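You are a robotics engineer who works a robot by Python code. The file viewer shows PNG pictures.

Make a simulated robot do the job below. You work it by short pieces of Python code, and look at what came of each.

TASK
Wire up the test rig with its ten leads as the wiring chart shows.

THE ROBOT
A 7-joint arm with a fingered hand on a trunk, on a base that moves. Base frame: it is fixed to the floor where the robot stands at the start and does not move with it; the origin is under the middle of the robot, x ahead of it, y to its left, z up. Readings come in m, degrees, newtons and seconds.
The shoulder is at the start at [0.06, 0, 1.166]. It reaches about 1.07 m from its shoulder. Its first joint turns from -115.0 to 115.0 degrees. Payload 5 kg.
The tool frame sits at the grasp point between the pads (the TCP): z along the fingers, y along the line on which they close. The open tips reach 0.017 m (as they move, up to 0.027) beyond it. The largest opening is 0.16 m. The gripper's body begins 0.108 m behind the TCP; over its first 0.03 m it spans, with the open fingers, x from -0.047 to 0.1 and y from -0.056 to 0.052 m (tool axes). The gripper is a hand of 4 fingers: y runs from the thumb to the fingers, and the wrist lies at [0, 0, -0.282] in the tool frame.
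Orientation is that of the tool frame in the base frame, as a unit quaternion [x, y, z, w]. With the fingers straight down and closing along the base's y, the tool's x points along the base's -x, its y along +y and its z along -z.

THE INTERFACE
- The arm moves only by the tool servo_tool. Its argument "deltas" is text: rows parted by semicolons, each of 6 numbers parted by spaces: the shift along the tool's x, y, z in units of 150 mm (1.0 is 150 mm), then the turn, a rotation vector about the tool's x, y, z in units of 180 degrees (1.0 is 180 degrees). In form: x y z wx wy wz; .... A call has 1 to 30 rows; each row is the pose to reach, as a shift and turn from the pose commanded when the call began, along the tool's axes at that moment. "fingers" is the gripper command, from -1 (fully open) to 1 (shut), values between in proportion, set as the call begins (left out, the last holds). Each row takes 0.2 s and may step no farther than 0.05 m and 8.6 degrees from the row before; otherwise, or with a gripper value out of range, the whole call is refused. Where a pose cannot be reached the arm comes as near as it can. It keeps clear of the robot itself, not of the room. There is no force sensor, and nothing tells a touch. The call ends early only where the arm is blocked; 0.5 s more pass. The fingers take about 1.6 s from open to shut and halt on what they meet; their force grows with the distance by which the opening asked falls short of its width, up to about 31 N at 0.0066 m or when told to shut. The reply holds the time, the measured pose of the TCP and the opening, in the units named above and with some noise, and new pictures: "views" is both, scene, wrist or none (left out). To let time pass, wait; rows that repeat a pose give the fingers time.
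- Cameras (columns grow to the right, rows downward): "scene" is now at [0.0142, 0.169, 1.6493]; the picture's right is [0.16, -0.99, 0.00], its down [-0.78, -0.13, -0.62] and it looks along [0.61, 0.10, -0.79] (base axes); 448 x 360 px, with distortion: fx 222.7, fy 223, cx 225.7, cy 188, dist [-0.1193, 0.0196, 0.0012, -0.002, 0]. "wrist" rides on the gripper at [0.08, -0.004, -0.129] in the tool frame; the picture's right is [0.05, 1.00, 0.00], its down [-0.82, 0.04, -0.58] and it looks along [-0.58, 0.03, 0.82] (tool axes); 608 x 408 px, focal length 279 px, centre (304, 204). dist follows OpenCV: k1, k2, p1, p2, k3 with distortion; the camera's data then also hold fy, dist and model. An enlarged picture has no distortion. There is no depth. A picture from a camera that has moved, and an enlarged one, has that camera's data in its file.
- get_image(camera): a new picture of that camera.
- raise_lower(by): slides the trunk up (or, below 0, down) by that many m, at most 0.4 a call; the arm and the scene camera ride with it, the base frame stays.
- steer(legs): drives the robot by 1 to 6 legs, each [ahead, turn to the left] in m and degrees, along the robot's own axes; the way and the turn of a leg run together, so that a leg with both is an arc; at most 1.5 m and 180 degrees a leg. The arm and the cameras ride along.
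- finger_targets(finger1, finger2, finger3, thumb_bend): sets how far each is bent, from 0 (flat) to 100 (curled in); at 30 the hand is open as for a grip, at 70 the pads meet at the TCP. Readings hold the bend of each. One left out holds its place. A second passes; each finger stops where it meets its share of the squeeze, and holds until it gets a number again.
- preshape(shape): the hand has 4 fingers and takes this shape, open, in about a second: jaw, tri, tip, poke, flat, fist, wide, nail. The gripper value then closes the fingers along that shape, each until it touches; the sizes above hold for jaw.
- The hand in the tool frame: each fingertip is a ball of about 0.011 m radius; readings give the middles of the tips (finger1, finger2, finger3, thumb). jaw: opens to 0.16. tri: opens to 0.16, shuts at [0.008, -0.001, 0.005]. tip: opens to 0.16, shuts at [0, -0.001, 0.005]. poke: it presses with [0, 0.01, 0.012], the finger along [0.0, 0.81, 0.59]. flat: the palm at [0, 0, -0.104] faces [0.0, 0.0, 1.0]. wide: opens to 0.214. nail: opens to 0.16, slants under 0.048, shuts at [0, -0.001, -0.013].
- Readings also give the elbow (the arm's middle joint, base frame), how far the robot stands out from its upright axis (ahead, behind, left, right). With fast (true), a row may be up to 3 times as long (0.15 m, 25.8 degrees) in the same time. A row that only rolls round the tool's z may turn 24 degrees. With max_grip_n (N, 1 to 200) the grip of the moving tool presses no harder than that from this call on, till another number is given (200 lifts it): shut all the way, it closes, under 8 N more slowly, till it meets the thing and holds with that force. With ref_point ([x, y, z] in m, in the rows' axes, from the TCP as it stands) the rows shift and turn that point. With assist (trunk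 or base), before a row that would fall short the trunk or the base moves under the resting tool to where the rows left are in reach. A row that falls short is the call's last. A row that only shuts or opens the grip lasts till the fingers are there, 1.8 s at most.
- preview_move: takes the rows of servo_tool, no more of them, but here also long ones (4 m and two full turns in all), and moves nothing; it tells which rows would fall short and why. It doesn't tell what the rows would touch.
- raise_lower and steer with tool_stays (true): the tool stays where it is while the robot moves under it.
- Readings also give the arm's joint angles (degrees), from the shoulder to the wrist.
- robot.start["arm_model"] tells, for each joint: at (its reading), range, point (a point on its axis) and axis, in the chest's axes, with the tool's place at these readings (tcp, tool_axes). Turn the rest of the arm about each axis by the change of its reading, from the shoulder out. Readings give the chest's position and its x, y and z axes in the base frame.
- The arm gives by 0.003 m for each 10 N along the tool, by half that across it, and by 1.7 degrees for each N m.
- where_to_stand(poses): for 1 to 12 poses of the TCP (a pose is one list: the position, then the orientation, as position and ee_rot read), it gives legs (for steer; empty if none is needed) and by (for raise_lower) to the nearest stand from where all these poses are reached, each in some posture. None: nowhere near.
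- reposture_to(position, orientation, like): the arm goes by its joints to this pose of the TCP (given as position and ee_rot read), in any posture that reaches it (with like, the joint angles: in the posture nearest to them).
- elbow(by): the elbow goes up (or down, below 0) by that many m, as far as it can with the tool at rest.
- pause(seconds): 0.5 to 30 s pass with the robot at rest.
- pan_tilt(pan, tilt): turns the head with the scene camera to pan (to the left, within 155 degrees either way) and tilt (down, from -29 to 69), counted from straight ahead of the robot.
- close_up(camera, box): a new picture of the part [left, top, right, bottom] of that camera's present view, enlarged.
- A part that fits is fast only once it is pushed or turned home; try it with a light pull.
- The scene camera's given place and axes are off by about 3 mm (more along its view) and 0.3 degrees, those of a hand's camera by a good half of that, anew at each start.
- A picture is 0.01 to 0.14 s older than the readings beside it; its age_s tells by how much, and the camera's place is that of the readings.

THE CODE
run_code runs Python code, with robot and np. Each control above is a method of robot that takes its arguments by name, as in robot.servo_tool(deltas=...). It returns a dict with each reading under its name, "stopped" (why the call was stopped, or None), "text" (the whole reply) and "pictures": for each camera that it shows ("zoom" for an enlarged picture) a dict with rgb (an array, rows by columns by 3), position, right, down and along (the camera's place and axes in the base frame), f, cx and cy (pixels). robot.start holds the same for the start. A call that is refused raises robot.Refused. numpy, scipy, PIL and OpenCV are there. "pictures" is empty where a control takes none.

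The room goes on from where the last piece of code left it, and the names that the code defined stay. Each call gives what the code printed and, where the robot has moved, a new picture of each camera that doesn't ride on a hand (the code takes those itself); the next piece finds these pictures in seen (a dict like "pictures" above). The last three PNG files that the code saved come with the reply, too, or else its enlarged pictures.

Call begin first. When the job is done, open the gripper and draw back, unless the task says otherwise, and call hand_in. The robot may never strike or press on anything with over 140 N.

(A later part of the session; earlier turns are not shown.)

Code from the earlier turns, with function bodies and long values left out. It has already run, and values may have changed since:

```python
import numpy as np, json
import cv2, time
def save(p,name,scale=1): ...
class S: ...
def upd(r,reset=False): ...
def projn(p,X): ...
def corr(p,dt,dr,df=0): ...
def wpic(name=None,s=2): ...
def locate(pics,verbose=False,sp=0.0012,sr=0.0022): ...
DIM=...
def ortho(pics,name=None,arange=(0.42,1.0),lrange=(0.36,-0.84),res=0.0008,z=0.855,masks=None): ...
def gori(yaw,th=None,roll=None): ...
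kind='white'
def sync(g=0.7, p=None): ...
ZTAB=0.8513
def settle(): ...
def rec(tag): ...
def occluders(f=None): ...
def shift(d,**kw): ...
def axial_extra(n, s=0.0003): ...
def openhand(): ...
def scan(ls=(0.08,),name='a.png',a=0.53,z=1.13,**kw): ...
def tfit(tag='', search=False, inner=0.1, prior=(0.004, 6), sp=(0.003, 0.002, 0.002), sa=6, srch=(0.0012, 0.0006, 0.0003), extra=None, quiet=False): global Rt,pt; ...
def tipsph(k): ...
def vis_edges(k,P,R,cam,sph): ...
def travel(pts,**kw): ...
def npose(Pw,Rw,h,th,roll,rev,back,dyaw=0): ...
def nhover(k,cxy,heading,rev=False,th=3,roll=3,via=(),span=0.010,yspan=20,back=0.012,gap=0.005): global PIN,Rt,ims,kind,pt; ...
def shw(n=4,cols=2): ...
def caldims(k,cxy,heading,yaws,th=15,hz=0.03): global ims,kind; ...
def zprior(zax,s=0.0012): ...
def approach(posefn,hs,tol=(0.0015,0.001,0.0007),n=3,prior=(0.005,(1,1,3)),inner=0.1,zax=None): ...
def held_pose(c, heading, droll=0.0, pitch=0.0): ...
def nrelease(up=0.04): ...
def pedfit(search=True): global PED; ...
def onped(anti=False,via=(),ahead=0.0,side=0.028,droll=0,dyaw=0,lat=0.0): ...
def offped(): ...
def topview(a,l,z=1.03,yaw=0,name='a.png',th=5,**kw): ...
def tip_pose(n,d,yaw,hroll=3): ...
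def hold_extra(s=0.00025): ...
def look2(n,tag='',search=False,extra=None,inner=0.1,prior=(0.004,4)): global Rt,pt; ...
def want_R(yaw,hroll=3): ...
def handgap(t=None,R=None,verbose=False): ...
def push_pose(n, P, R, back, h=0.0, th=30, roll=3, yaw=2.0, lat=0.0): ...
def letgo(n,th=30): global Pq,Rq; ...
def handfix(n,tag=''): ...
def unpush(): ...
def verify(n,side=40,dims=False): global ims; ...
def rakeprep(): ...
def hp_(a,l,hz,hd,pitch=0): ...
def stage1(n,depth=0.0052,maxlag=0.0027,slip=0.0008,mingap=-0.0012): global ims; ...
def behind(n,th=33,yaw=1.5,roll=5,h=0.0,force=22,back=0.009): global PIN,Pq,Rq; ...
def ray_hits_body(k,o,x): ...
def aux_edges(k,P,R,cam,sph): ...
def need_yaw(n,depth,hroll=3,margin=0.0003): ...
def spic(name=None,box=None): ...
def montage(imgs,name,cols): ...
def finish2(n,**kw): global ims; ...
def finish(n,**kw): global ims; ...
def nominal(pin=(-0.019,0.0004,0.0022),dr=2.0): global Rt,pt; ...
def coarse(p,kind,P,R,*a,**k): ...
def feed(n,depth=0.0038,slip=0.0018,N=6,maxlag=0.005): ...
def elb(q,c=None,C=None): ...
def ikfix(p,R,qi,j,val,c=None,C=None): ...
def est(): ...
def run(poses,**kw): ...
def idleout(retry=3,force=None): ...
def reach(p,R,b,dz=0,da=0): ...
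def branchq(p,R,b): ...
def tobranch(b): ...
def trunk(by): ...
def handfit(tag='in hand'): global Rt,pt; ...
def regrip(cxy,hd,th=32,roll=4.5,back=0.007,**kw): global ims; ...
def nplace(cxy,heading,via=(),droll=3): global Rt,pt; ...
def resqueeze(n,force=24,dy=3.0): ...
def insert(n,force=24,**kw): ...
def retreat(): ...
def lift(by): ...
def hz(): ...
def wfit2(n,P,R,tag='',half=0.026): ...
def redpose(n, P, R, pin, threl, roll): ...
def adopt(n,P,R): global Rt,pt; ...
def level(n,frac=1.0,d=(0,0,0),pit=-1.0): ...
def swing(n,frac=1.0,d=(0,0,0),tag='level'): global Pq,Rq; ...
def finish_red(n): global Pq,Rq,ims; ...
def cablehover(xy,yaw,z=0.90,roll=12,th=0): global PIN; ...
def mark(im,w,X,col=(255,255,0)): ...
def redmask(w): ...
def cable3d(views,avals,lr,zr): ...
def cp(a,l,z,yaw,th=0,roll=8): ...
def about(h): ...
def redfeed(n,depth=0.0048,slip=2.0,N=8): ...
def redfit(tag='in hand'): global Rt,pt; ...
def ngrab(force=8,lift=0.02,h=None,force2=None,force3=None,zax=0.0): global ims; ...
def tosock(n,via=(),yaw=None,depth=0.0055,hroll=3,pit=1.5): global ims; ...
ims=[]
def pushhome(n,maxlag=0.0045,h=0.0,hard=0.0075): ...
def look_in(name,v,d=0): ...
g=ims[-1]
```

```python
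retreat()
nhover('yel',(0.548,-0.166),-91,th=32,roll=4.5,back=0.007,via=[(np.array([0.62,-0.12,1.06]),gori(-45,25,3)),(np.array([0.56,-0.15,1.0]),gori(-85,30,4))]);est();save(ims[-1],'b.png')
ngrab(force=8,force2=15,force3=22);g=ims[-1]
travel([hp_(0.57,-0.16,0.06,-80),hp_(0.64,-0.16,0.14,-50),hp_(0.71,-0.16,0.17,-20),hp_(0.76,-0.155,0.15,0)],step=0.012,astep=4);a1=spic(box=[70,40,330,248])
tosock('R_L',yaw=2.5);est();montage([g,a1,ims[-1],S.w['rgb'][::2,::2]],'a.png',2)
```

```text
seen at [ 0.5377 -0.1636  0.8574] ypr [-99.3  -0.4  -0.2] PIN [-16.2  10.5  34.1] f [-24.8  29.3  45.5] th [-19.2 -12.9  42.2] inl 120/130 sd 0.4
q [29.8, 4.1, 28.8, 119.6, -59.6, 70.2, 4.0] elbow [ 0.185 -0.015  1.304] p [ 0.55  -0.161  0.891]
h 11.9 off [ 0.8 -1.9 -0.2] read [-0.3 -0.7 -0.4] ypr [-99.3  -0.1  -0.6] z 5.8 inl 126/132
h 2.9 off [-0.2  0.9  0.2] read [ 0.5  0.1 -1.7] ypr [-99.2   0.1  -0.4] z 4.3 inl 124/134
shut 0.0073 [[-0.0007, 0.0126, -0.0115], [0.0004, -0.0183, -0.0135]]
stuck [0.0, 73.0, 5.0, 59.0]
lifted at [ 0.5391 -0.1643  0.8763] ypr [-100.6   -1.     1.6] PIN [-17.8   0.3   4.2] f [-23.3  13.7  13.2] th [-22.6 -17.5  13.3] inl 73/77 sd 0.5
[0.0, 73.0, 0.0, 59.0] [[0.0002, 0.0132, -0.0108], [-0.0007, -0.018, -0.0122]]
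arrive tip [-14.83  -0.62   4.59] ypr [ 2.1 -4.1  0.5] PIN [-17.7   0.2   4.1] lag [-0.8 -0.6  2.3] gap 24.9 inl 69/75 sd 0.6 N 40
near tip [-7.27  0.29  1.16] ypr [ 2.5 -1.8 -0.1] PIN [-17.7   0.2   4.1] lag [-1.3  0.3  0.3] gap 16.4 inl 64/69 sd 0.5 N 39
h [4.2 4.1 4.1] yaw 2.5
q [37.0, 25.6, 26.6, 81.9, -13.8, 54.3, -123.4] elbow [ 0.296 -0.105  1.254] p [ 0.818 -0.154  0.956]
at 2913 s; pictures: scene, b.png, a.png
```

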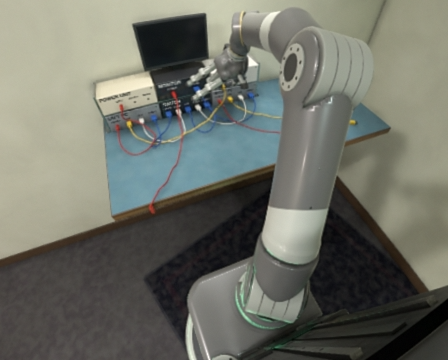

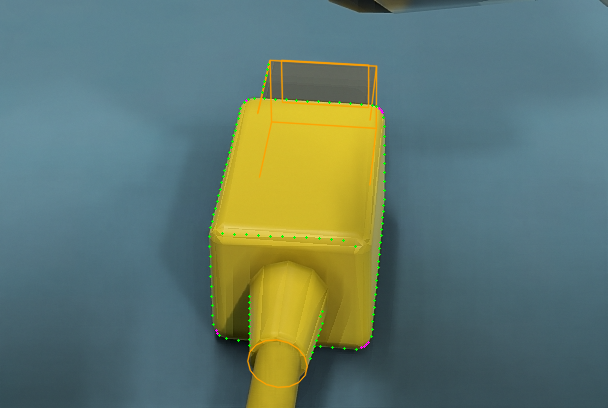

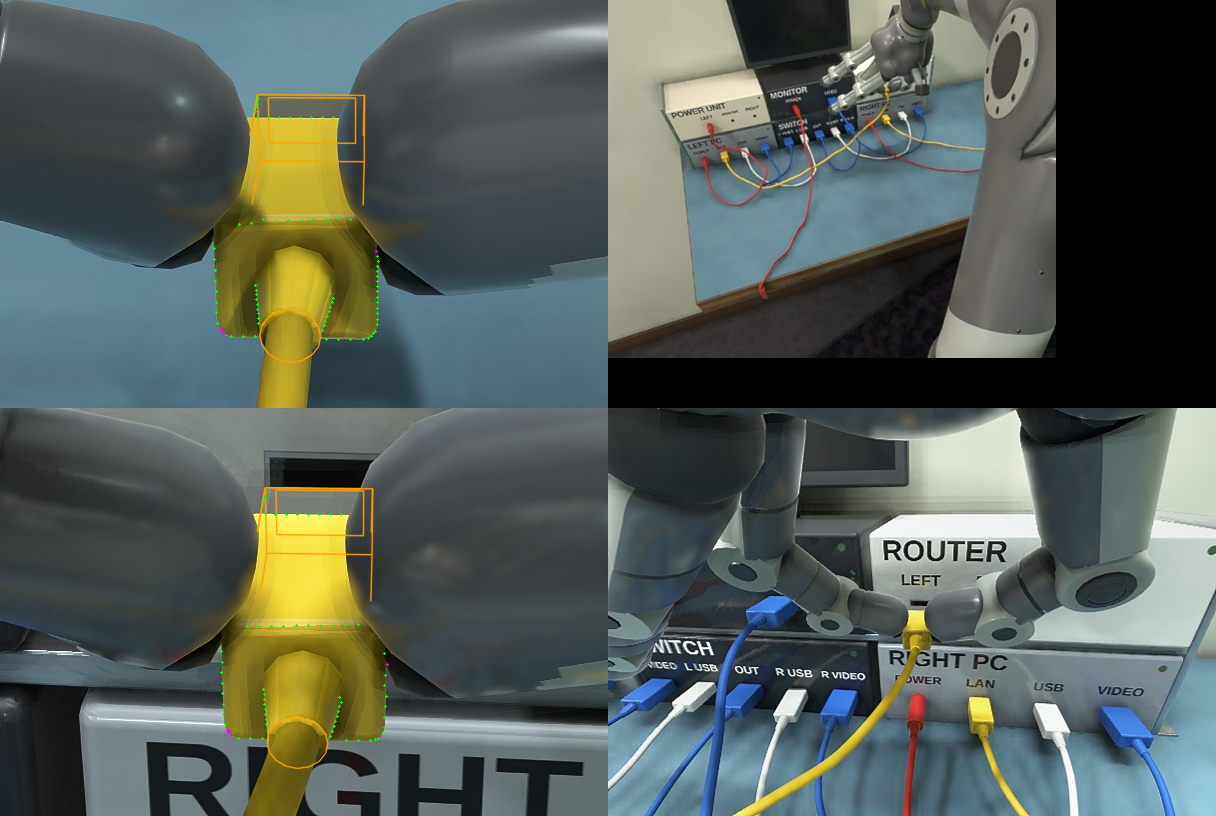

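```python
def insert(n,force=24,depth=0.0042,need=0.0028,**kw):
    ok=stage1(n,depth=depth,maxlag=0.0045,slip=0.0007)
    tip=S.P+S.Rq@[DIM[kind]['T'],0,0];ok=ok and tip[0]>need
    for j in range(2):
        if not ok and tip[0]>0.0003 and abs(tip[1])<0.0014 and abs(tip[2])<0.002 and S.pin[0]<-0.013:
            resqueeze(n,force,dy=float(np.clip((0.009-S.gap)/0.0022,0,3)));tip=feed(n,depth=depth-0.0004,slip=0.0012);ok=tip[0]>need
    if ok:
        S.nosearch=False;return finish(n,**kw)
    shw();return False
insert('R_L',depth=0.006,need=0.004);est()
```

```text
line tip [-2.24  0.06  0.2 ] ypr [ 2.6 -1.4  0.4] PIN [-17.6   0.2   4.1] lag [ 0.8  0.  -0.1] gap 10.9 inl 63/69 sd 0.3 N 39
in0 tip [-1.03  0.58  0.1 ] ypr [ 2.6 -1.3  0.2] PIN [-17.5   0.3   4. ] lag [-0.4  0.6 -0.2] gap 9.5 inl 62/69 sd 0.4 N 39
in1 tip [ 0.55 -0.37  0.25] ypr [ 3.4 -1.8  1.3] PIN [-17.6   0.2   4.1] lag [-0.6 -0.5 -0.3] gap 8.1 inl 67/69 sd 0.4 N 39
in2 tip [1.58 0.04 0.64] ypr [ 3.4 -2.6  1.5] PIN [-17.7   0.2   4.1] lag [-0.9 -0.4 -0.2] gap 7.3 inl 69/69 sd 0.4 N 39
in3 tip [2.31 0.25 0.7 ] ypr [ 3.5 -2.2  1.8] PIN [-17.6   0.2   4.1] lag [-1.4 -0.2  0. ] gap 6.3 inl 67/69 sd 0.4 N 39
in4 tip [3.13 0.26 0.76] ypr [ 3.3 -3.2  1.2] PIN [-17.5   0.2   4.1] lag [-1.8 -0.1 -0.5] gap 5.4 inl 67/69 sd 0.4 N 39
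in5 tip [3.17 0.28 0.74] ypr [ 3.3 -3.2  1.2] PIN [-17.6   0.2   4.1] lag [-3.1 -0.1 -0.5] gap 5.4 inl 66/69 sd 0.4 N 39
in6 tip [4.96 0.52 0.77] ypr [ 3.6 -2.9  1.3] PIN [-17.6   0.1   4.1] lag [-2.6 -0.1 -0.3] gap 3.7 inl 66/68 sd 0.4 N 39
in7 tip [6.23 0.7  0.74] ypr [ 3.9 -1.9  1.4] PIN [-17.3   0.1   4.2] lag [-2.3 -0.1  0.3] gap 2.1 inl 67/71 sd 0.4 N 39
deep enough
stage 1 True
let go tip [6.8  0.11 0.45] ypr [-1.9 -3.4 -0.2] PIN [-17.9  -3.5   4.3] lag [-0.6 -0.9 -0.9] f3 3.5 inl 121/125 sd 0.3 N 38
behind tip [8.15 0.19 0.13] ypr [-2.  -3.8 -0.2] PIN [-35.7   0.6  13.1] lag [-0.6  1.2 -0.3] f3 26.0 inl 95/99 sd 0.5 N 41
placed PIN [-35.8   1.2  -3. ] lag [ 1.5 -0.6 -0.1] gap 12.7 [[-0.0001, 0.0182, 0.0069], [-0.0007, -0.0201, 0.0033]]
start PIN [-36.3   0.9  -2.8] lag [ 1.  -0.9  0.1] gap 14.7 [[0.0004, 0.0096, 0.0053], [0.0005, -0.0139, 0.0044]]
l0 PIN [-36.2   0.4  -1.7] lag [ 0.7 -0.7 -0.8] gap 14.6 [[0.0004, 0.0096, 0.0053], [0.0005, -0.0139, 0.0044]]
p0 PIN [-35.8  -0.   -0.4] lag [-0.9 -1.  -0.3] gap 14.1 [[0.0004, 0.0096, 0.0053], [0.0005, -0.0139, 0.0044]]
p1 PIN [-35.4  -0.2  -0.3] lag [-2.6 -1.2 -0.4] gap 13.3 [[0.0004, 0.0096, 0.0053], [0.0005, -0.0139, 0.0044]]
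p2 PIN [-34.1  -0.3  -0.8] lag [-3.2 -1.3 -1.1] gap 11.9 [[0.0004, 0.0096, 0.0053], [0.0005, -0.0139, 0.0044]]
p3 PIN [-33.3  -0.5  -0.5] lag [-4.5 -1.7 -1.2] gap 11.0 [[0.0004, 0.0096, 0.0053], [0.0005, -0.0139, 0.0044]]
p4 PIN [-30.    0.1  -0.4] lag [-3.1 -1.3 -1.4] gap 7.9 [[0.0004, 0.0096, 0.0053], [0.0005, -0.0139, 0.0044]]
p5 PIN [-29.7   0.4  -0.2] lag [-4.8 -1.  -1.4] gap 7.3 [[0.0004, 0.0096, 0.0053], [0.0005, -0.0139, 0.0044]]
bottomed
locate n 37 rms 0.82 [ 0.18 -0.37 -0.92] [ 0.17 -0.05 -0.02]
R_L shoulder [0.9  0.22 0.25] [-0.4  0.8  0.3] {'n': 124, 'inl': 117, 'rms': 0.042, 'sd': 0.4}
DONE 17
q [38.7, 24.0, 27.3, 82.5, -10.3, 53.5, -122.4] elbow [ 0.282 -0.104  1.259] p [ 0.814 -0.153  0.975]
at 2949 s; pictures: scene, a.png
```

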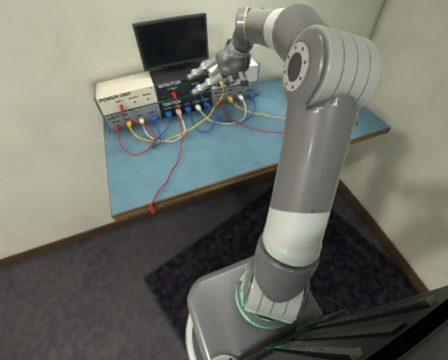

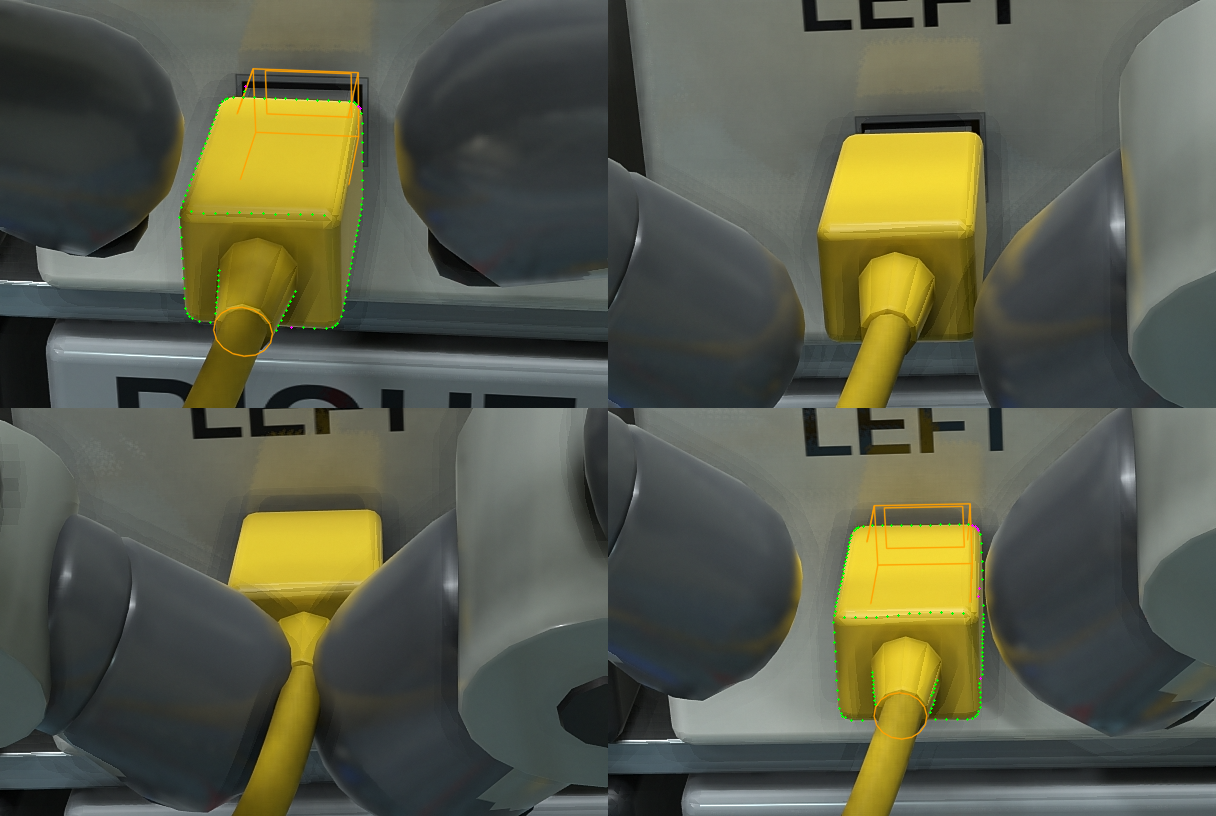

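```python
retreat();travel([(np.array([0.62,-0.2,1.10]),gori(-10,10,0))])
ws=[]
for a,l,yaw in ((0.56,-0.15,-5),(0.56,-0.42,-45)):
    travel([(np.array([a,l,1.13]),gori(yaw,3,0))]);settle();sync(0.8);w=wpic();dt,dr_,n=locate([w]);ws.append(corr(w,dt,dr_))
a1=ortho(ws[:1],None,arange=(0.44,0.9),lrange=(0.15,-0.33),res=0.0007,z=ZTAB+0.005);a2=ortho(ws[1:],None,arange=(0.44,0.9),lrange=(-0.33,-0.80),res=0.0007,z=ZTAB+0.005)
save(np.hstack([a1,a2]),'a.png');est()
```

```text
locate: too few 0
q [47.5, 30.8, 8.1, 39.7, -55.7, 135.9, -137.7] elbow [ 0.285 -0.166  1.233] p [ 0.559 -0.415  1.129]
at 2957 s; pictures: scene, a.png
```

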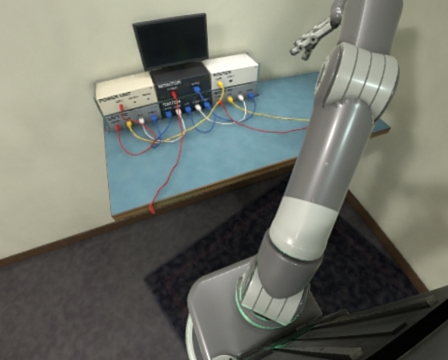

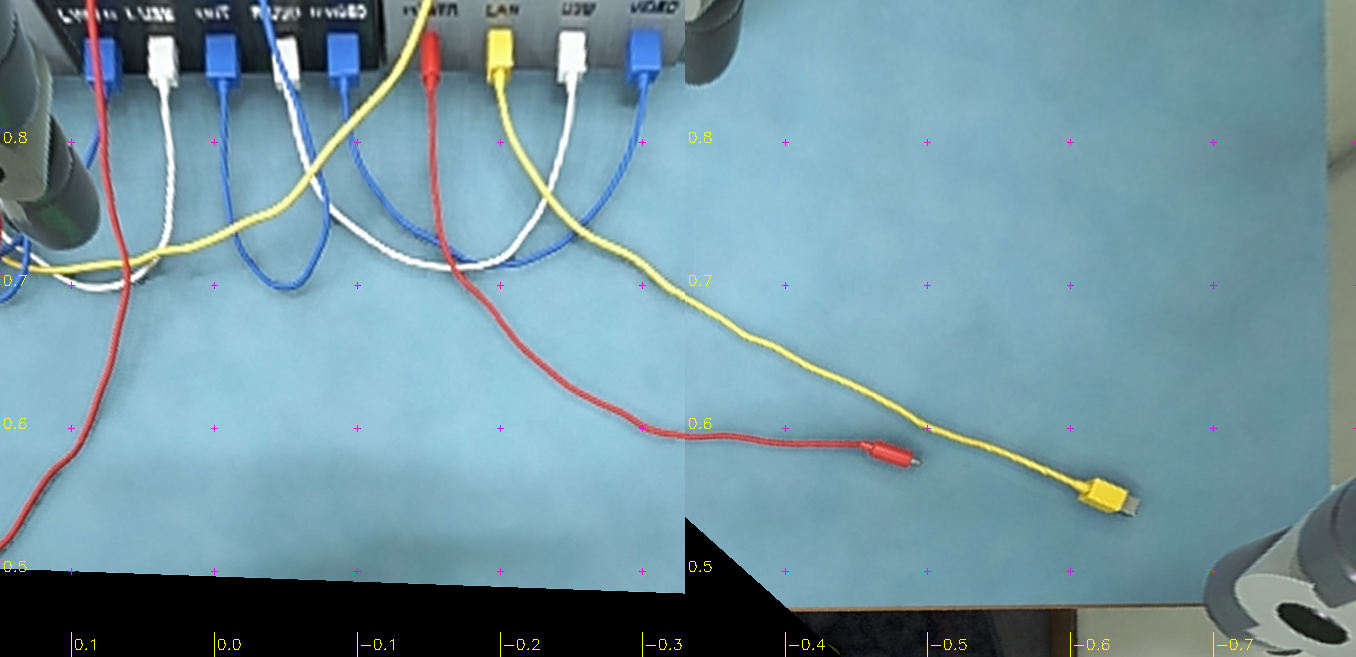

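```python
nhover('yel',(0.553,-0.623),-113,th=32,roll=4.5,back=0.007,via=[(np.array([0.56,-0.5,1.03]),gori(-90,25,3))]);est();save(ims[-1],'b.png')
ngrab(force=8,force2=15,force3=22);g=ims[-1]
travel([hp_(0.60,-0.60,0.05,-90),hp_(0.69,-0.52,0.09,-50),hp_(0.75,-0.42,0.12,-20),hp_(0.775,-0.32,0.13,-2),hp_(0.78,-0.22,0.125,0)],step=0.012,astep=4);est();a1=spic(box=[130,40,390,248])
tosock('R_R',yaw=2.5);est();montage([g,a1,ims[-1],S.w['rgb'][::2,::2]],'a.png',2)
```

```text
seen at [ 0.5556 -0.621   0.8579] ypr [-1.136e+02  9.000e-01  1.000e-01] PIN [-16.7   0.4  35.5] f [-22.4  20.1  47.1] th [-24.1 -22.6  45.4] inl 124/133 sd 0.3
q [43.2, 41.0, -3.4, 63.9, -49.7, 72.8, -29.6] elbow [ 0.328 -0.194  1.188] p [ 0.558 -0.618  0.893]
h 11.9 off [2.9 0.7 0.8] read [ 0.6 -3.1 -0.7] ypr [-1.136e+02  3.000e-01  1.000e-01] z 5.2 inl 123/133
h 2.9 off [0.6 0.4 0.7] read [ 0.2 -4.3  0.3] ypr [-1.137e+02  2.000e-01  1.000e-01] z 5.5 inl 123/133
shut 0.0071 [[-0.0001, 0.0124, -0.012], [-0.0001, -0.0182, -0.0148]]
lifted at [ 0.5559 -0.6182  0.8757] ypr [-114.5   -0.4    3.5] PIN [-16.7   0.4   4.4] f [-22.3  14.1  13.6] th [-22.6 -16.1  15.4] inl 63/66 sd 0.5
[3.0, 73.0, 2.0, 59.0] [[0.0, 0.0132, -0.0114], [-0.0006, -0.017, -0.0138]]
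q [59.0, 25.6, 47.2, 84.6, -24.7, 55.7, -119.6] elbow [ 0.244 -0.148  1.258] p [ 0.776 -0.219  0.98 ]
arrive tip [-13.55  -3.82   0.48] ypr [ 3.8 -2.4  0.7] PIN [-16.7   0.3   4.5] lag [ 0.4 -4.7 -0.8] gap 21.1 inl 60/65 sd 0.5 N 31
near tip [-7.43  0.2   1.14] ypr [ 2.6 -1.3  0.4] PIN [-16.6   0.4   4.5] lag [-1.3  0.2  0.3] gap 11.6 inl 62/65 sd 0.5 N 31
h [4.4 4.5 4.5] yaw 2.5
q [51.6, 30.4, 44.2, 81.1, -28.6, 53.0, -116.0] elbow [ 0.281 -0.154  1.239] p [ 0.819 -0.204  0.956]
at 2987 s; pictures: scene, b.png, a.png
```

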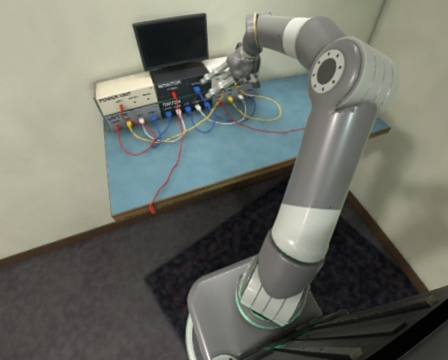

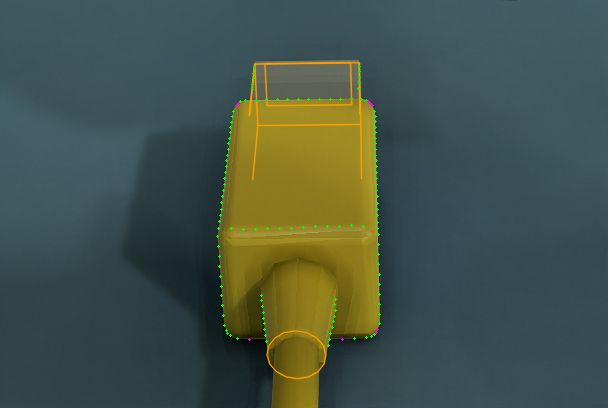

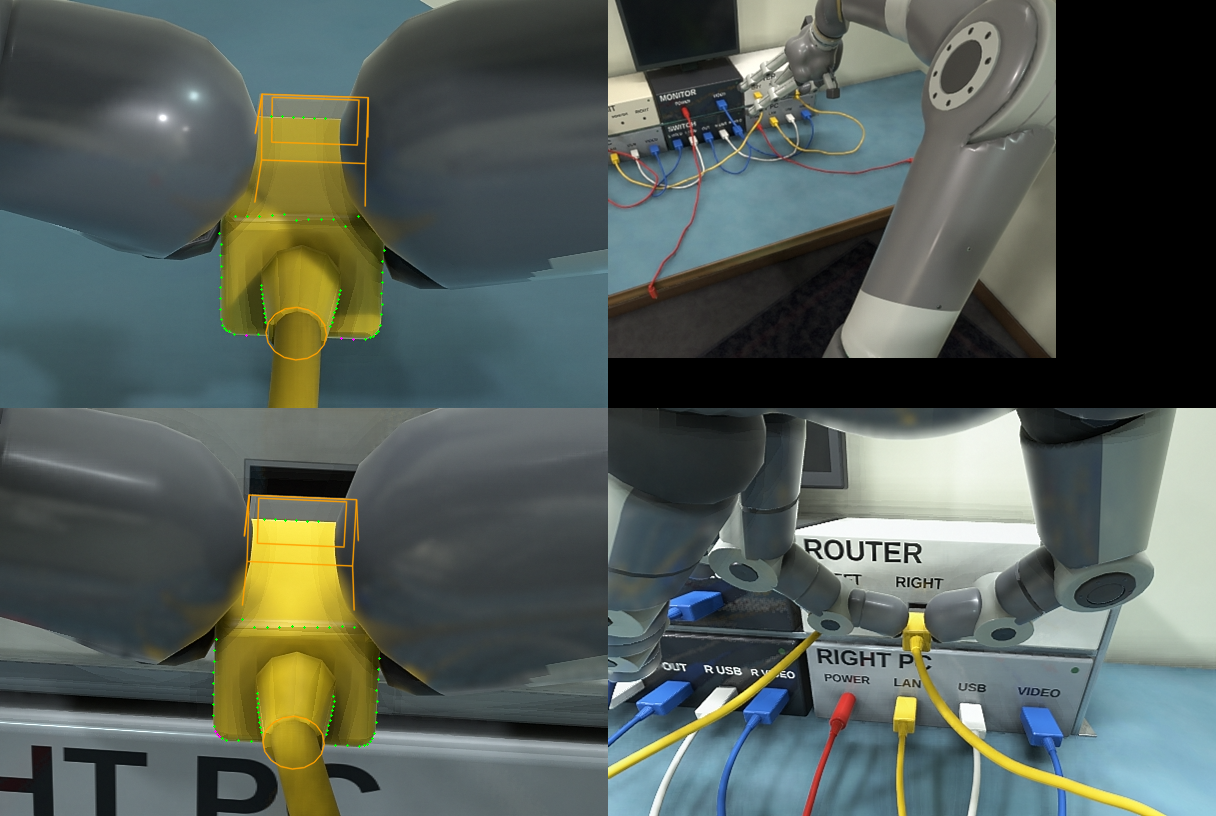

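```python
S.yaw=4.0
insert('R_R',depth=0.0055,need=0.0038);est()
```

```text
line tip [-3.06  0.28  0.57] ypr [ 3.8 -1.3  0.3] PIN [-16.6   0.4   4.4] lag [-0.   0.4  0.3] gap 10.1 inl 65/66 sd 0.3 N 31
in0 tip [-0.49 -0.77  0.47] ypr [ 3.9 -1.4  0.3] PIN [-16.6   0.4   4.5] lag [ 0.7 -0.9  0.1] gap 7.5 inl 62/65 sd 0.4 N 29
in1 tip [ 0.12 -0.02  0.16] ypr [ 3.8 -1.5  0.4] PIN [-16.6   0.4   4.5] lag [ 0.2 -0.7 -0. ] gap 6.9 inl 63/65 sd 0.4 N 30
in2 tip [1.53 0.64 0.62] ypr [ 4.4 -2.3  1.5] PIN [-16.6   0.4   4.5] lag [ 0.3 -0.4  0. ] gap 5.4 inl 65/67 sd 0.4 N 29
in3 tip [2.33 0.72 0.65] ypr [ 4.3 -1.6  1.4] PIN [-16.6   0.4   4.6] lag [-0.1 -0.3  0.5] gap 4.5 inl 63/66 sd 0.4 N 29
in4 tip [2.8  0.7  0.68] ypr [ 4.7 -2.2  1.7] PIN [-16.6   0.4   4.6] lag [-1.  -0.5  0.2] gap 4.2 inl 64/67 sd 0.4 N 29
in5 tip [3.39 0.6  0.63] ypr [ 4.3 -2.1  1.4] PIN [-16.7   0.4   4.6] lag [-1.7 -0.4  0.2] gap 3.5 inl 64/67 sd 0.4 N 28
in6 tip [5.83 0.81 0.57] ypr [ 4.7 -1.6  1.4] PIN [-16.8   0.4   4.6] lag [-0.7 -0.5  0.4] gap 1.2 inl 65/66 sd 0.4 N 28
deep enough
stage 1 False
squeezed tip [5.97 1.08 0.53] ypr [ 7.8 -1.5  0.7] PIN [-16.9  -0.1   4.9] lag [-0.6 -0.6  0.6] gap 7.2 inl 66/67 sd 0.4 N 28
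more tip [6.17 1.1  0.53] ypr [ 7.7 -0.8  0.6] PIN [-16.8  -0.1   4.9] lag [-1.5 -0.5  1. ] gap 6.7 inl 67/67 sd 0.4 N 28
let go tip [6.56 0.68 0.33] ypr [ 7.9 -0.9 -0. ] PIN [-16.1  -0.1   5. ] lag [ 0.8 -0.5  0.2] f3 3.0 inl 119/128 sd 0.2 N 30
behind tip [7.12 0.85 0.21] ypr [ 8.2 -1.2  0.2] PIN [-35.4   3.6  12.3] lag [-0.9  1.8 -0.2] f3 26.8 inl 91/110 sd 0.4 N 29
placed PIN [-37.5  -6.4  -0.2] lag [ 0.5 -0.8  0.5] gap 13.9 [[0.0002, 0.0177, 0.0056], [-0.0006, -0.021, 0.0036]]
start PIN [-37.9  -6.2   0. ] lag [ 0.  -0.6  0.7] gap 16.0 [[-0.0002, 0.0122, 0.0068], [-0.0004, -0.0121, 0.0041]]
l0 PIN [-37.9  -4.5   0.2] lag [-0.4 -0.9  0.9] gap 16.0 [[-0.0002, 0.0122, 0.0068], [-0.0004, -0.0121, 0.0041]]
l1 PIN [-37.7  -4.1   0.2] lag [-0.6 -2.5  1. ] gap 15.7 [[-0.0002, 0.0122, 0.0068], [-0.0004, -0.0121, 0.0041]]
l2 PIN [-37.5  -2.3  -0.3] lag [-0.7 -2.7  0.7] gap 15.5 [[-0.0002, 0.0122, 0.0068], [-0.0004, -0.0121, 0.0041]]
l3 PIN [-37.5  -0.8  -0.1] lag [-1.2 -2.8  0.7] gap 15.4 [[-0.0002, 0.0122, 0.0068], [-0.0004, -0.0121, 0.0041]]
p0 PIN [-36.9  -0.1  -0.9] lag [-2.5 -2.5 -0.2] gap 14.6 [[-0.0002, 0.0122, 0.0068], [-0.0004, -0.0121, 0.0041]]
p1 PIN [-35.1  -0.2  -0.1] lag [-2.7 -2.6  0.2] gap 12.6 [[-0.0002, 0.0122, 0.0068], [-0.0004, -0.0121, 0.0041]]
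p2 PIN [-34.5  -0.5  -0.2] lag [-4.1 -3.1  0. ] gap 12.1 [[-0.0002, 0.0122, 0.0068], [-0.0004, -0.0121, 0.0041]]
p3 PIN [-31.   -0.1  -0. ] lag [-2.6 -2.9  0.1] gap 8.4 [[-0.0002, 0.0122, 0.0068], [-0.0004, -0.0121, 0.0041]]
p4 PIN [-30.6  -0.5   0.4] lag [-4.2 -3.3  0.5] gap 7.9 [[0.0002, 0.0127, 0.0059], [-0.0004, -0.0121, 0.0041]]
p5 PIN [-30.2  -0.6   0.1] lag [-5.8 -3.7  0.4] gap 7.4 [[0.0002, 0.0127, 0.0059], [-0.0004, -0.0121, 0.0041]]
bottomed
locate n 28 rms 0.72 [ 0.92 -0.53  0.21] [ 0.17 -0.12 -0.  ]
R_R shoulder [ 1.28  0.35 -0.06] [-0.3 -0.9 -0.7] {'n': 124, 'inl': 117, 'rms': 0.042, 'sd': 0.42}
DONE 18
q [55.2, 31.1, 47.5, 78.9, -25.2, 56.0, -118.5] elbow [ 0.275 -0.165  1.237] p [ 0.814 -0.203  0.975]
at 3028 s; pictures: scene, a.png
```

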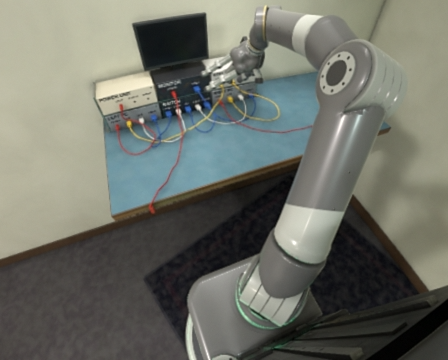

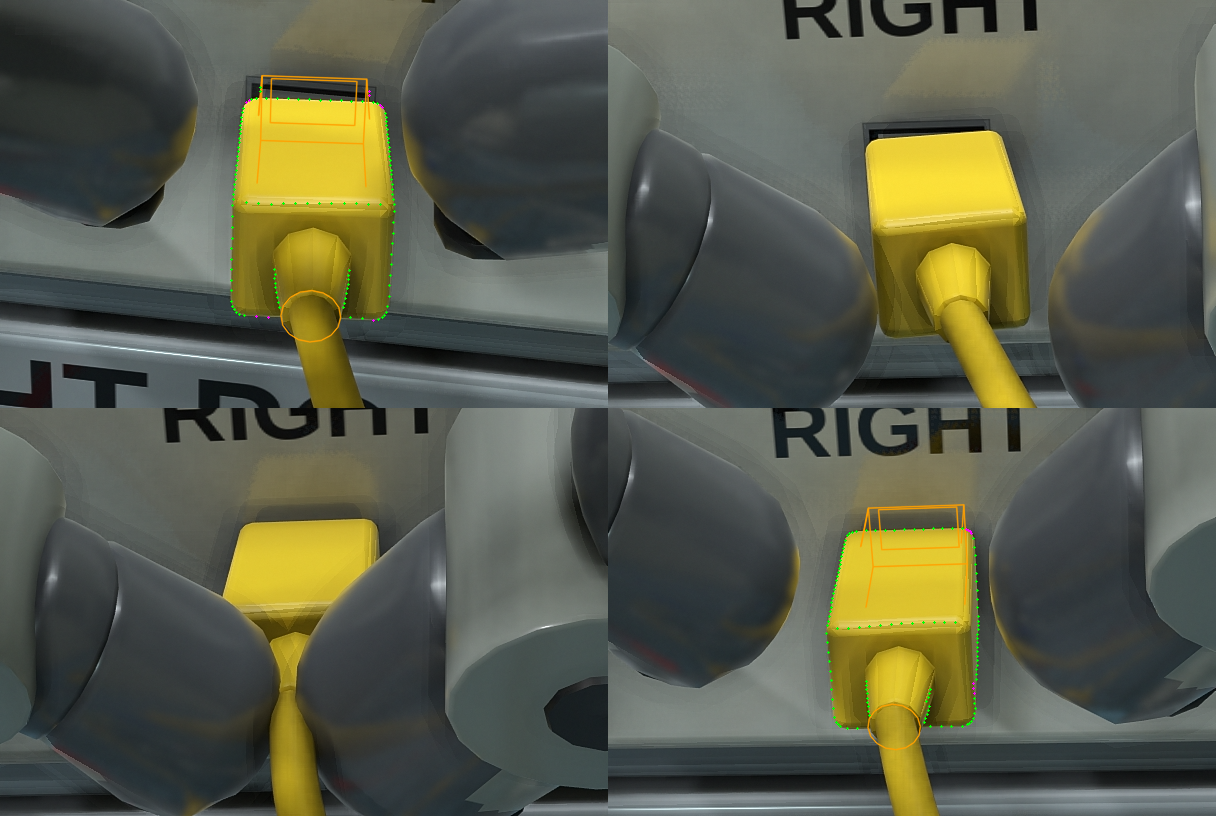

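```python
retreat();travel([(np.array([0.62,-0.1,1.10]),gori(-10,10,0))]);upd(robot.elbow(by=0.1),True);est()
upd(robot.preshape(shape='tip'));PIN=np.array([0,-0.001,0.0055])
travel([(np.array([0.58,0.05,1.08]),gori(-70,5,3)),(np.array([0.53,0.12,1.04]),gori(-135,0,8))],fingers=0.55,max_grip_n=200)
travel([cp(0.45,0.13,0.93,-180,0,12)]);settle();sync(0.8);w1=wpic()
travel([cp(0.48,0.27,0.93,-200,0,12)]);settle();sync(0.8);w2=wpic();est()
o=cable3d([w1,w2],[0.52,0.51,0.505,0.50,0.495,0.49,0.48,0.47],(0.13,0.24),(0.845,0.885));montage([w1['rgb'][300:816,300:1000],w2['rgb'][300:816,200:900]],'a.png',2)
```

```text
q [55.6, 7.2, 49.6, 80.5, -38.4, 102.7, -118.1] elbow [ 0.188 -0.045  1.3  ] p [ 0.621 -0.1    1.101]
q [10.2, 20.8, 62.9, 96.7, -54.4, 104.2, 134.6] elbow [0.278 0.006 1.276] p [0.48  0.272 0.936]
[520. 150. 854.] 1.8
[510. 160. 856.] 1.8
[505.  165.5 857.5] 1.7
[500. 171. 859.] 1.7
[495.  176.  859.5] 1.7
[490.  181.5 859.5] 1.8
[480.  191.5 854.5] 1.8
[470. 200. 852.] 2.1
at 3044 s; pictures: scene, a.png
```

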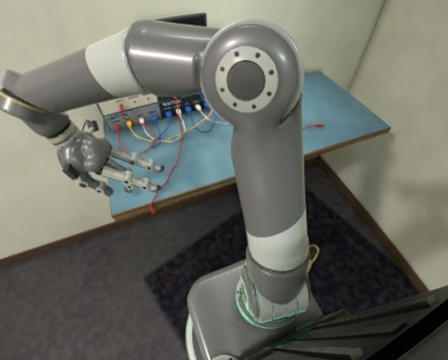

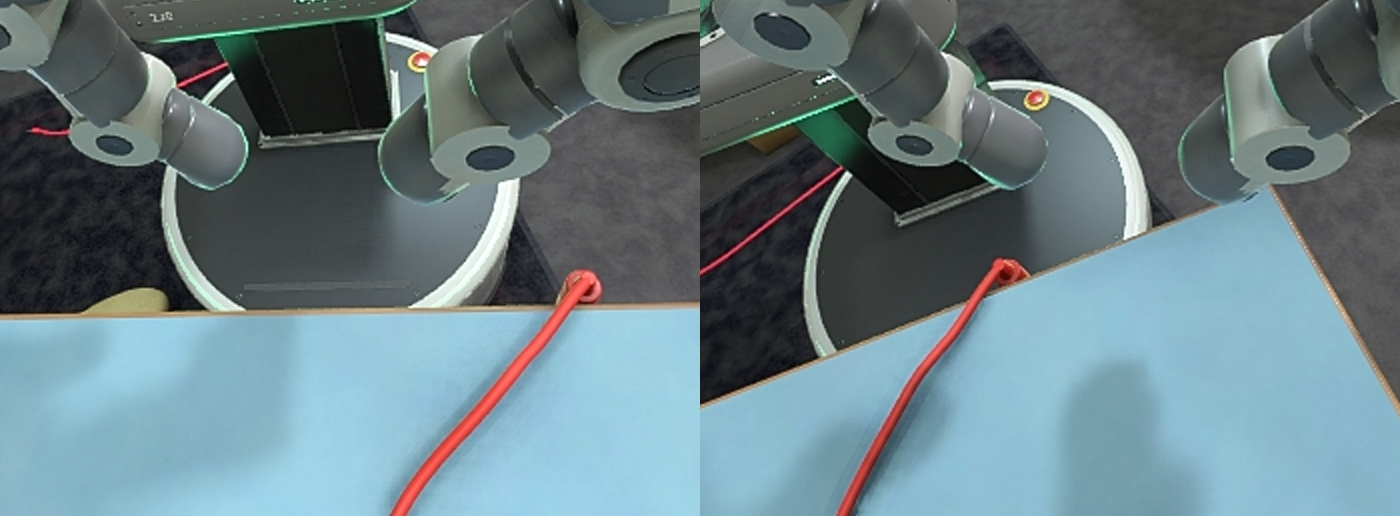

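```python
import inspect
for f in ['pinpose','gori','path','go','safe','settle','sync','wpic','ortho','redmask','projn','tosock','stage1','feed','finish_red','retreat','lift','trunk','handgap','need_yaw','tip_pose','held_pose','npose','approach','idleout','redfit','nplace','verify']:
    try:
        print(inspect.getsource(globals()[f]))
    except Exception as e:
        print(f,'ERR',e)
print(S.last['text'])
r=spic('s.png',box=[0,0,448,360])
```

```text
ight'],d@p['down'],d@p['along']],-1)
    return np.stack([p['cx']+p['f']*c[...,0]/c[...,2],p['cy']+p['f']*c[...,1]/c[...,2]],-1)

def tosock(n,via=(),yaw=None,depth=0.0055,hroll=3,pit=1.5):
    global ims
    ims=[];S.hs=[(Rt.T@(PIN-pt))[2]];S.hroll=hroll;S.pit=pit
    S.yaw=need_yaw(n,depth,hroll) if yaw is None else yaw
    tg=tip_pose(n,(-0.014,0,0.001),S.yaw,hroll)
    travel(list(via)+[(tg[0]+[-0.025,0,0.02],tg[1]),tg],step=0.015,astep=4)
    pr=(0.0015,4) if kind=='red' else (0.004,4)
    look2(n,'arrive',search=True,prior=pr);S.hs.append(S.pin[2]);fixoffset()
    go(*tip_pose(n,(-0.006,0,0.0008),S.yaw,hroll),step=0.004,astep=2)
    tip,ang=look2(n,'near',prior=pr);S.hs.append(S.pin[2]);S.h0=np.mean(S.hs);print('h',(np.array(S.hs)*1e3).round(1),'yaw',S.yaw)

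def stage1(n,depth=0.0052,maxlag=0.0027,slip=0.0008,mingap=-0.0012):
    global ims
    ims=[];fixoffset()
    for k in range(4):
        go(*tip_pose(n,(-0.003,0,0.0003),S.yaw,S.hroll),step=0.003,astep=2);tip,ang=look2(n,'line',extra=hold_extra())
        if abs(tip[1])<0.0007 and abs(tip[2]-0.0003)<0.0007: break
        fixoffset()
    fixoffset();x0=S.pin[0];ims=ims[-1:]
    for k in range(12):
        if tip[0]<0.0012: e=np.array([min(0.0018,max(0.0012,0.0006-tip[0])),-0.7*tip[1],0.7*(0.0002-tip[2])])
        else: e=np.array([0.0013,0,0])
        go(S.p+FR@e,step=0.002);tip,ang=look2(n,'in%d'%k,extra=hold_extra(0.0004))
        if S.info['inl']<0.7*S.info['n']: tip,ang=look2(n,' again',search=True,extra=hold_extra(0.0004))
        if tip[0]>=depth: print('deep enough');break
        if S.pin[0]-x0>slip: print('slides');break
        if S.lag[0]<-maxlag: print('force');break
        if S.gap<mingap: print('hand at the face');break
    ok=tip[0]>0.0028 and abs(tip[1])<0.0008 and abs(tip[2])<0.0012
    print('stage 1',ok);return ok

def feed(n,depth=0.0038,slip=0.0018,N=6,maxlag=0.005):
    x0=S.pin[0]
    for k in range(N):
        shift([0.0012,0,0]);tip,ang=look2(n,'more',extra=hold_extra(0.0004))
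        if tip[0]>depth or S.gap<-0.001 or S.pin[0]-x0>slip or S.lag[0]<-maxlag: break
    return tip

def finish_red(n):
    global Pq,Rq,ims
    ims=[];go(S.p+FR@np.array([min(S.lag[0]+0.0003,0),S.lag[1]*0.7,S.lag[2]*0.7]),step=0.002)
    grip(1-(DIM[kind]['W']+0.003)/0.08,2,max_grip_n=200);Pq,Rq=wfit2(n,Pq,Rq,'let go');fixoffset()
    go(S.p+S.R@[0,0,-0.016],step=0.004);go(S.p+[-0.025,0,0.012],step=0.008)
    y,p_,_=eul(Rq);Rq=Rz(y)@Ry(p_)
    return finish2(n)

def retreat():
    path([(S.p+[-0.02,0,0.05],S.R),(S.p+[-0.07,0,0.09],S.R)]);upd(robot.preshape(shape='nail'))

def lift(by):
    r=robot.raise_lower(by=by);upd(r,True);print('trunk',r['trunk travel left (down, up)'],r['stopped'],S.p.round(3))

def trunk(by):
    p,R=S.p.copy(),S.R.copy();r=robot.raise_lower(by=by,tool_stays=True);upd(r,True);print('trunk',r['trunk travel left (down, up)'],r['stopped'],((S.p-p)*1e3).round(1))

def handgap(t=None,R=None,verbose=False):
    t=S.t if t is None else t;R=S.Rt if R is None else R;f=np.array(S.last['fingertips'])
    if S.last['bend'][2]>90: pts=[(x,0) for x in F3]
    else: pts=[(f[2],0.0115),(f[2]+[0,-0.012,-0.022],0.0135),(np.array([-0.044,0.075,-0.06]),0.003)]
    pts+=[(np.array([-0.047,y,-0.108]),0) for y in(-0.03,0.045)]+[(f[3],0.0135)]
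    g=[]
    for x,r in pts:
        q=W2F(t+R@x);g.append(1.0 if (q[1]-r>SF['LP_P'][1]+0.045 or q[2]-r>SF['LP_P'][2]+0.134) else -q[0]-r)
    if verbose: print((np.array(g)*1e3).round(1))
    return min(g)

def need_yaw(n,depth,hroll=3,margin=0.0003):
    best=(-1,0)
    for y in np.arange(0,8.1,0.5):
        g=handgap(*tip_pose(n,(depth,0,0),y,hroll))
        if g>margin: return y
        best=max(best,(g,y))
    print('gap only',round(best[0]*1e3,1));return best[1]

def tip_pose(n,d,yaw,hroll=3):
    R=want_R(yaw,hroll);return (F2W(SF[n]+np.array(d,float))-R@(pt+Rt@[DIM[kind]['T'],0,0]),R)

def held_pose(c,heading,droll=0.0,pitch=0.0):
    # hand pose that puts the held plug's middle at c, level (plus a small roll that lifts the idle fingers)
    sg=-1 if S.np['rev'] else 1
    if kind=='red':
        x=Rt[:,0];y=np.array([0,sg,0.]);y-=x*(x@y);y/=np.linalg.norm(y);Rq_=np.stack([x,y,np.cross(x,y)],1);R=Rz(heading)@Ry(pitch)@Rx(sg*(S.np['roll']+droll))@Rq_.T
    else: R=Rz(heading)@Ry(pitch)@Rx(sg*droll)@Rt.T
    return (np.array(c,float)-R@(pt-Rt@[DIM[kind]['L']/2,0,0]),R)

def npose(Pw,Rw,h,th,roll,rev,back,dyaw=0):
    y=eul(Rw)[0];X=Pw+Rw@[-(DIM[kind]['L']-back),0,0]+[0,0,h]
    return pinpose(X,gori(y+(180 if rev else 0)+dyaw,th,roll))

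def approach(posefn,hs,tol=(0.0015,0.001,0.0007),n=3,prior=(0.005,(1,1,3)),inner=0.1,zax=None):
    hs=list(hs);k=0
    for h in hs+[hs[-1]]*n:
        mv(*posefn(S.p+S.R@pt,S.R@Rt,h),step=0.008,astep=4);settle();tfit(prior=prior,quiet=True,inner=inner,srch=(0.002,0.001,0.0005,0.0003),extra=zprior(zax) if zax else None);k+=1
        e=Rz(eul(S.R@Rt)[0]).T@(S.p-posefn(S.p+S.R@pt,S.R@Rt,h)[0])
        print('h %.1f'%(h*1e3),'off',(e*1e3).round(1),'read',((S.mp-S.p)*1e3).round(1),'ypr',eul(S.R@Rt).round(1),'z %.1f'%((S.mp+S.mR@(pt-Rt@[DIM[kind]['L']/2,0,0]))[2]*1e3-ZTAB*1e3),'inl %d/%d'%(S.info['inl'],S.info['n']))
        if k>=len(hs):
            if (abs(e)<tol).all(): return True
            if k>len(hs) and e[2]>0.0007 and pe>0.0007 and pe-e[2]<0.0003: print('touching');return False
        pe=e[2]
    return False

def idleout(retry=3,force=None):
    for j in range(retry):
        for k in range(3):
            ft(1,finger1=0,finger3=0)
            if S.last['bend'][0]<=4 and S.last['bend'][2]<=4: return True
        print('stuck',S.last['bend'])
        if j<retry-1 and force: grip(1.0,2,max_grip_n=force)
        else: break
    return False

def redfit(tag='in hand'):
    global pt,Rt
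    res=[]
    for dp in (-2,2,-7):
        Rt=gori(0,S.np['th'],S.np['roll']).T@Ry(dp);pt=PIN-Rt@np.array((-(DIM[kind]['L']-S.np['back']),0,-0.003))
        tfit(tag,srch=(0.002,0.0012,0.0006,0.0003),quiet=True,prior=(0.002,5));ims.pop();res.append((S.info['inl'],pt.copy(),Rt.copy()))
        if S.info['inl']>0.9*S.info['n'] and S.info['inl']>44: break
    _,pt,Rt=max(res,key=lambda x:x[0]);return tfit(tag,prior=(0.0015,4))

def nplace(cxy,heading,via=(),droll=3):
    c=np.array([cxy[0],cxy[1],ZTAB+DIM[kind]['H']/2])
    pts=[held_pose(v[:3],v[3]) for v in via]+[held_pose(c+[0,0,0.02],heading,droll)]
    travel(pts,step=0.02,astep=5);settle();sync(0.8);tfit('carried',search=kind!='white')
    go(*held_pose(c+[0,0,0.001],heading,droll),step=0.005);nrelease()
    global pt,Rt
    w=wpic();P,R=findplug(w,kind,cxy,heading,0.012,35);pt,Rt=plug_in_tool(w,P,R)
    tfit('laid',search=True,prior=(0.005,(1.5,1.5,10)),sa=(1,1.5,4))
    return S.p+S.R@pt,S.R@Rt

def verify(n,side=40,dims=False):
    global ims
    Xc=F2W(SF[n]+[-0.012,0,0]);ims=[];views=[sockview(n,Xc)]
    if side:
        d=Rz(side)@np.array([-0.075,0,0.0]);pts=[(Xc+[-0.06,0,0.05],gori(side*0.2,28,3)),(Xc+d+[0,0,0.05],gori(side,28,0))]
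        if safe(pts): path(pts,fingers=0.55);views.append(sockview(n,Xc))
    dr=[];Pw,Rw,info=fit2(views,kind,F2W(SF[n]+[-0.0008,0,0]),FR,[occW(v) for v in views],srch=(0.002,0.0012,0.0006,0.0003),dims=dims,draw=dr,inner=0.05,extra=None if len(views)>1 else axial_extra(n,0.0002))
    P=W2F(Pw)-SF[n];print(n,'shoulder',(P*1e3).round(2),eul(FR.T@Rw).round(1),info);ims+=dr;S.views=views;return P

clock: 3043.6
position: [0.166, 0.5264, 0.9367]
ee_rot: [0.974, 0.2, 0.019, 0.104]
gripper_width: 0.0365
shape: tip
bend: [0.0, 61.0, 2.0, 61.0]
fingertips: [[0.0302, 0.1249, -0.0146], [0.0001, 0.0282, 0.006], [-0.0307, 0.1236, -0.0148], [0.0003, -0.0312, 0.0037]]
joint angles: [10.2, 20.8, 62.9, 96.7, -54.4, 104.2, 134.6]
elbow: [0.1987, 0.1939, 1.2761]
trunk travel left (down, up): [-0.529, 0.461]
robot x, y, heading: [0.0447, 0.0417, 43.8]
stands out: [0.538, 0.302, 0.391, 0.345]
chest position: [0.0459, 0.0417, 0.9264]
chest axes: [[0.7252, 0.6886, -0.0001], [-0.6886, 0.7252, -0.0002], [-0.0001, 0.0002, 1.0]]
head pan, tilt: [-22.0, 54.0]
at 3044 s; pictures: s.png
```

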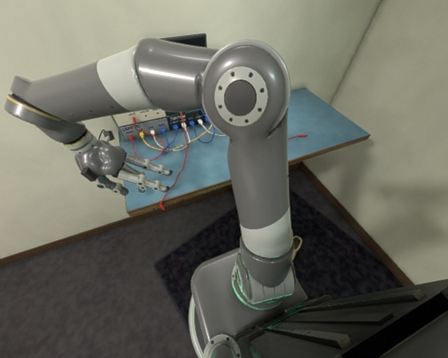

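```python
w=wpic();save(w['rgb'],'w.png')
spic('s.png',box=[110,120,260,240]);
```

```text
at 3044 s; pictures: w.png, s.png
```

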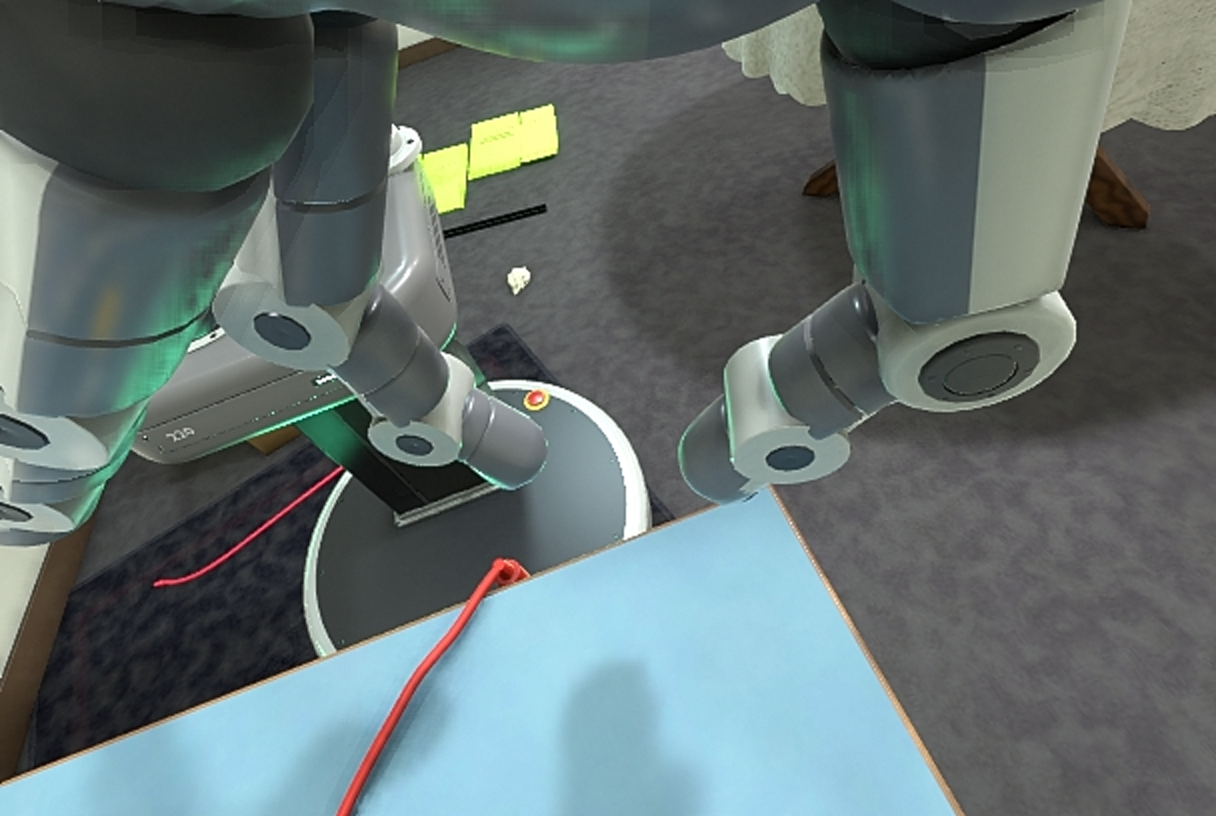

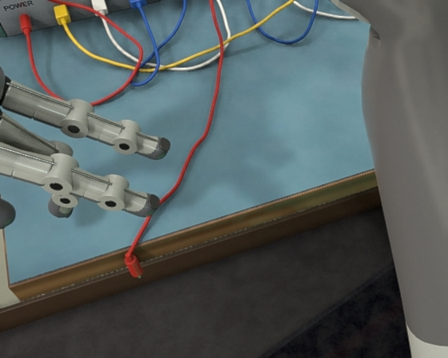

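```python
PIN=np.array([0,-0.001,0.0055])
travel([cp(0.493,0.19,0.92,-225,0,4),cp(0.493,0.178,0.89,-225,0,4)],fingers=0.78,step=0.015,astep=4)
settle();sync(0.8)
w=wpic()
v1=w
im=w['rgb'].copy()
pts=np.array([(510,160,856),(500,171,859),(495,176,859.5),(490,181.5,859.5),(480,191.5,854.5),(470,200,852)])/1e3
for u in projn(w,pts): cv2.circle(im,(int(u[0]),int(u[1])),2,(0,255,0),-1)
save(im,'w.png');print(S.last['fingertips'],S.last['gripper_width']);est()
for f in S.last['fingertips']: print(((S.mp+S.mR@np.array(f))*1e3).round(1))
```

```text
[[0.0302, 0.1249, -0.0146], [-0.0005, 0.0186, 0.0057], [-0.0304, 0.1229, -0.0129], [0.0008, -0.0212, 0.0032]] 0.0171
q [32.2, 5.6, 60.9, 113.2, -29.4, 80.4, 143.6] elbow [ 1.870e-01 -1.000e-03  1.305e+00] p [0.492 0.177 0.893]
[427.4  66.3 915.9]
[479.2 162.2 888.3]
[385.7 110.2 914.3]
[508.2 189.7 888. ]
at 3046 s; pictures: scene, w.png
```

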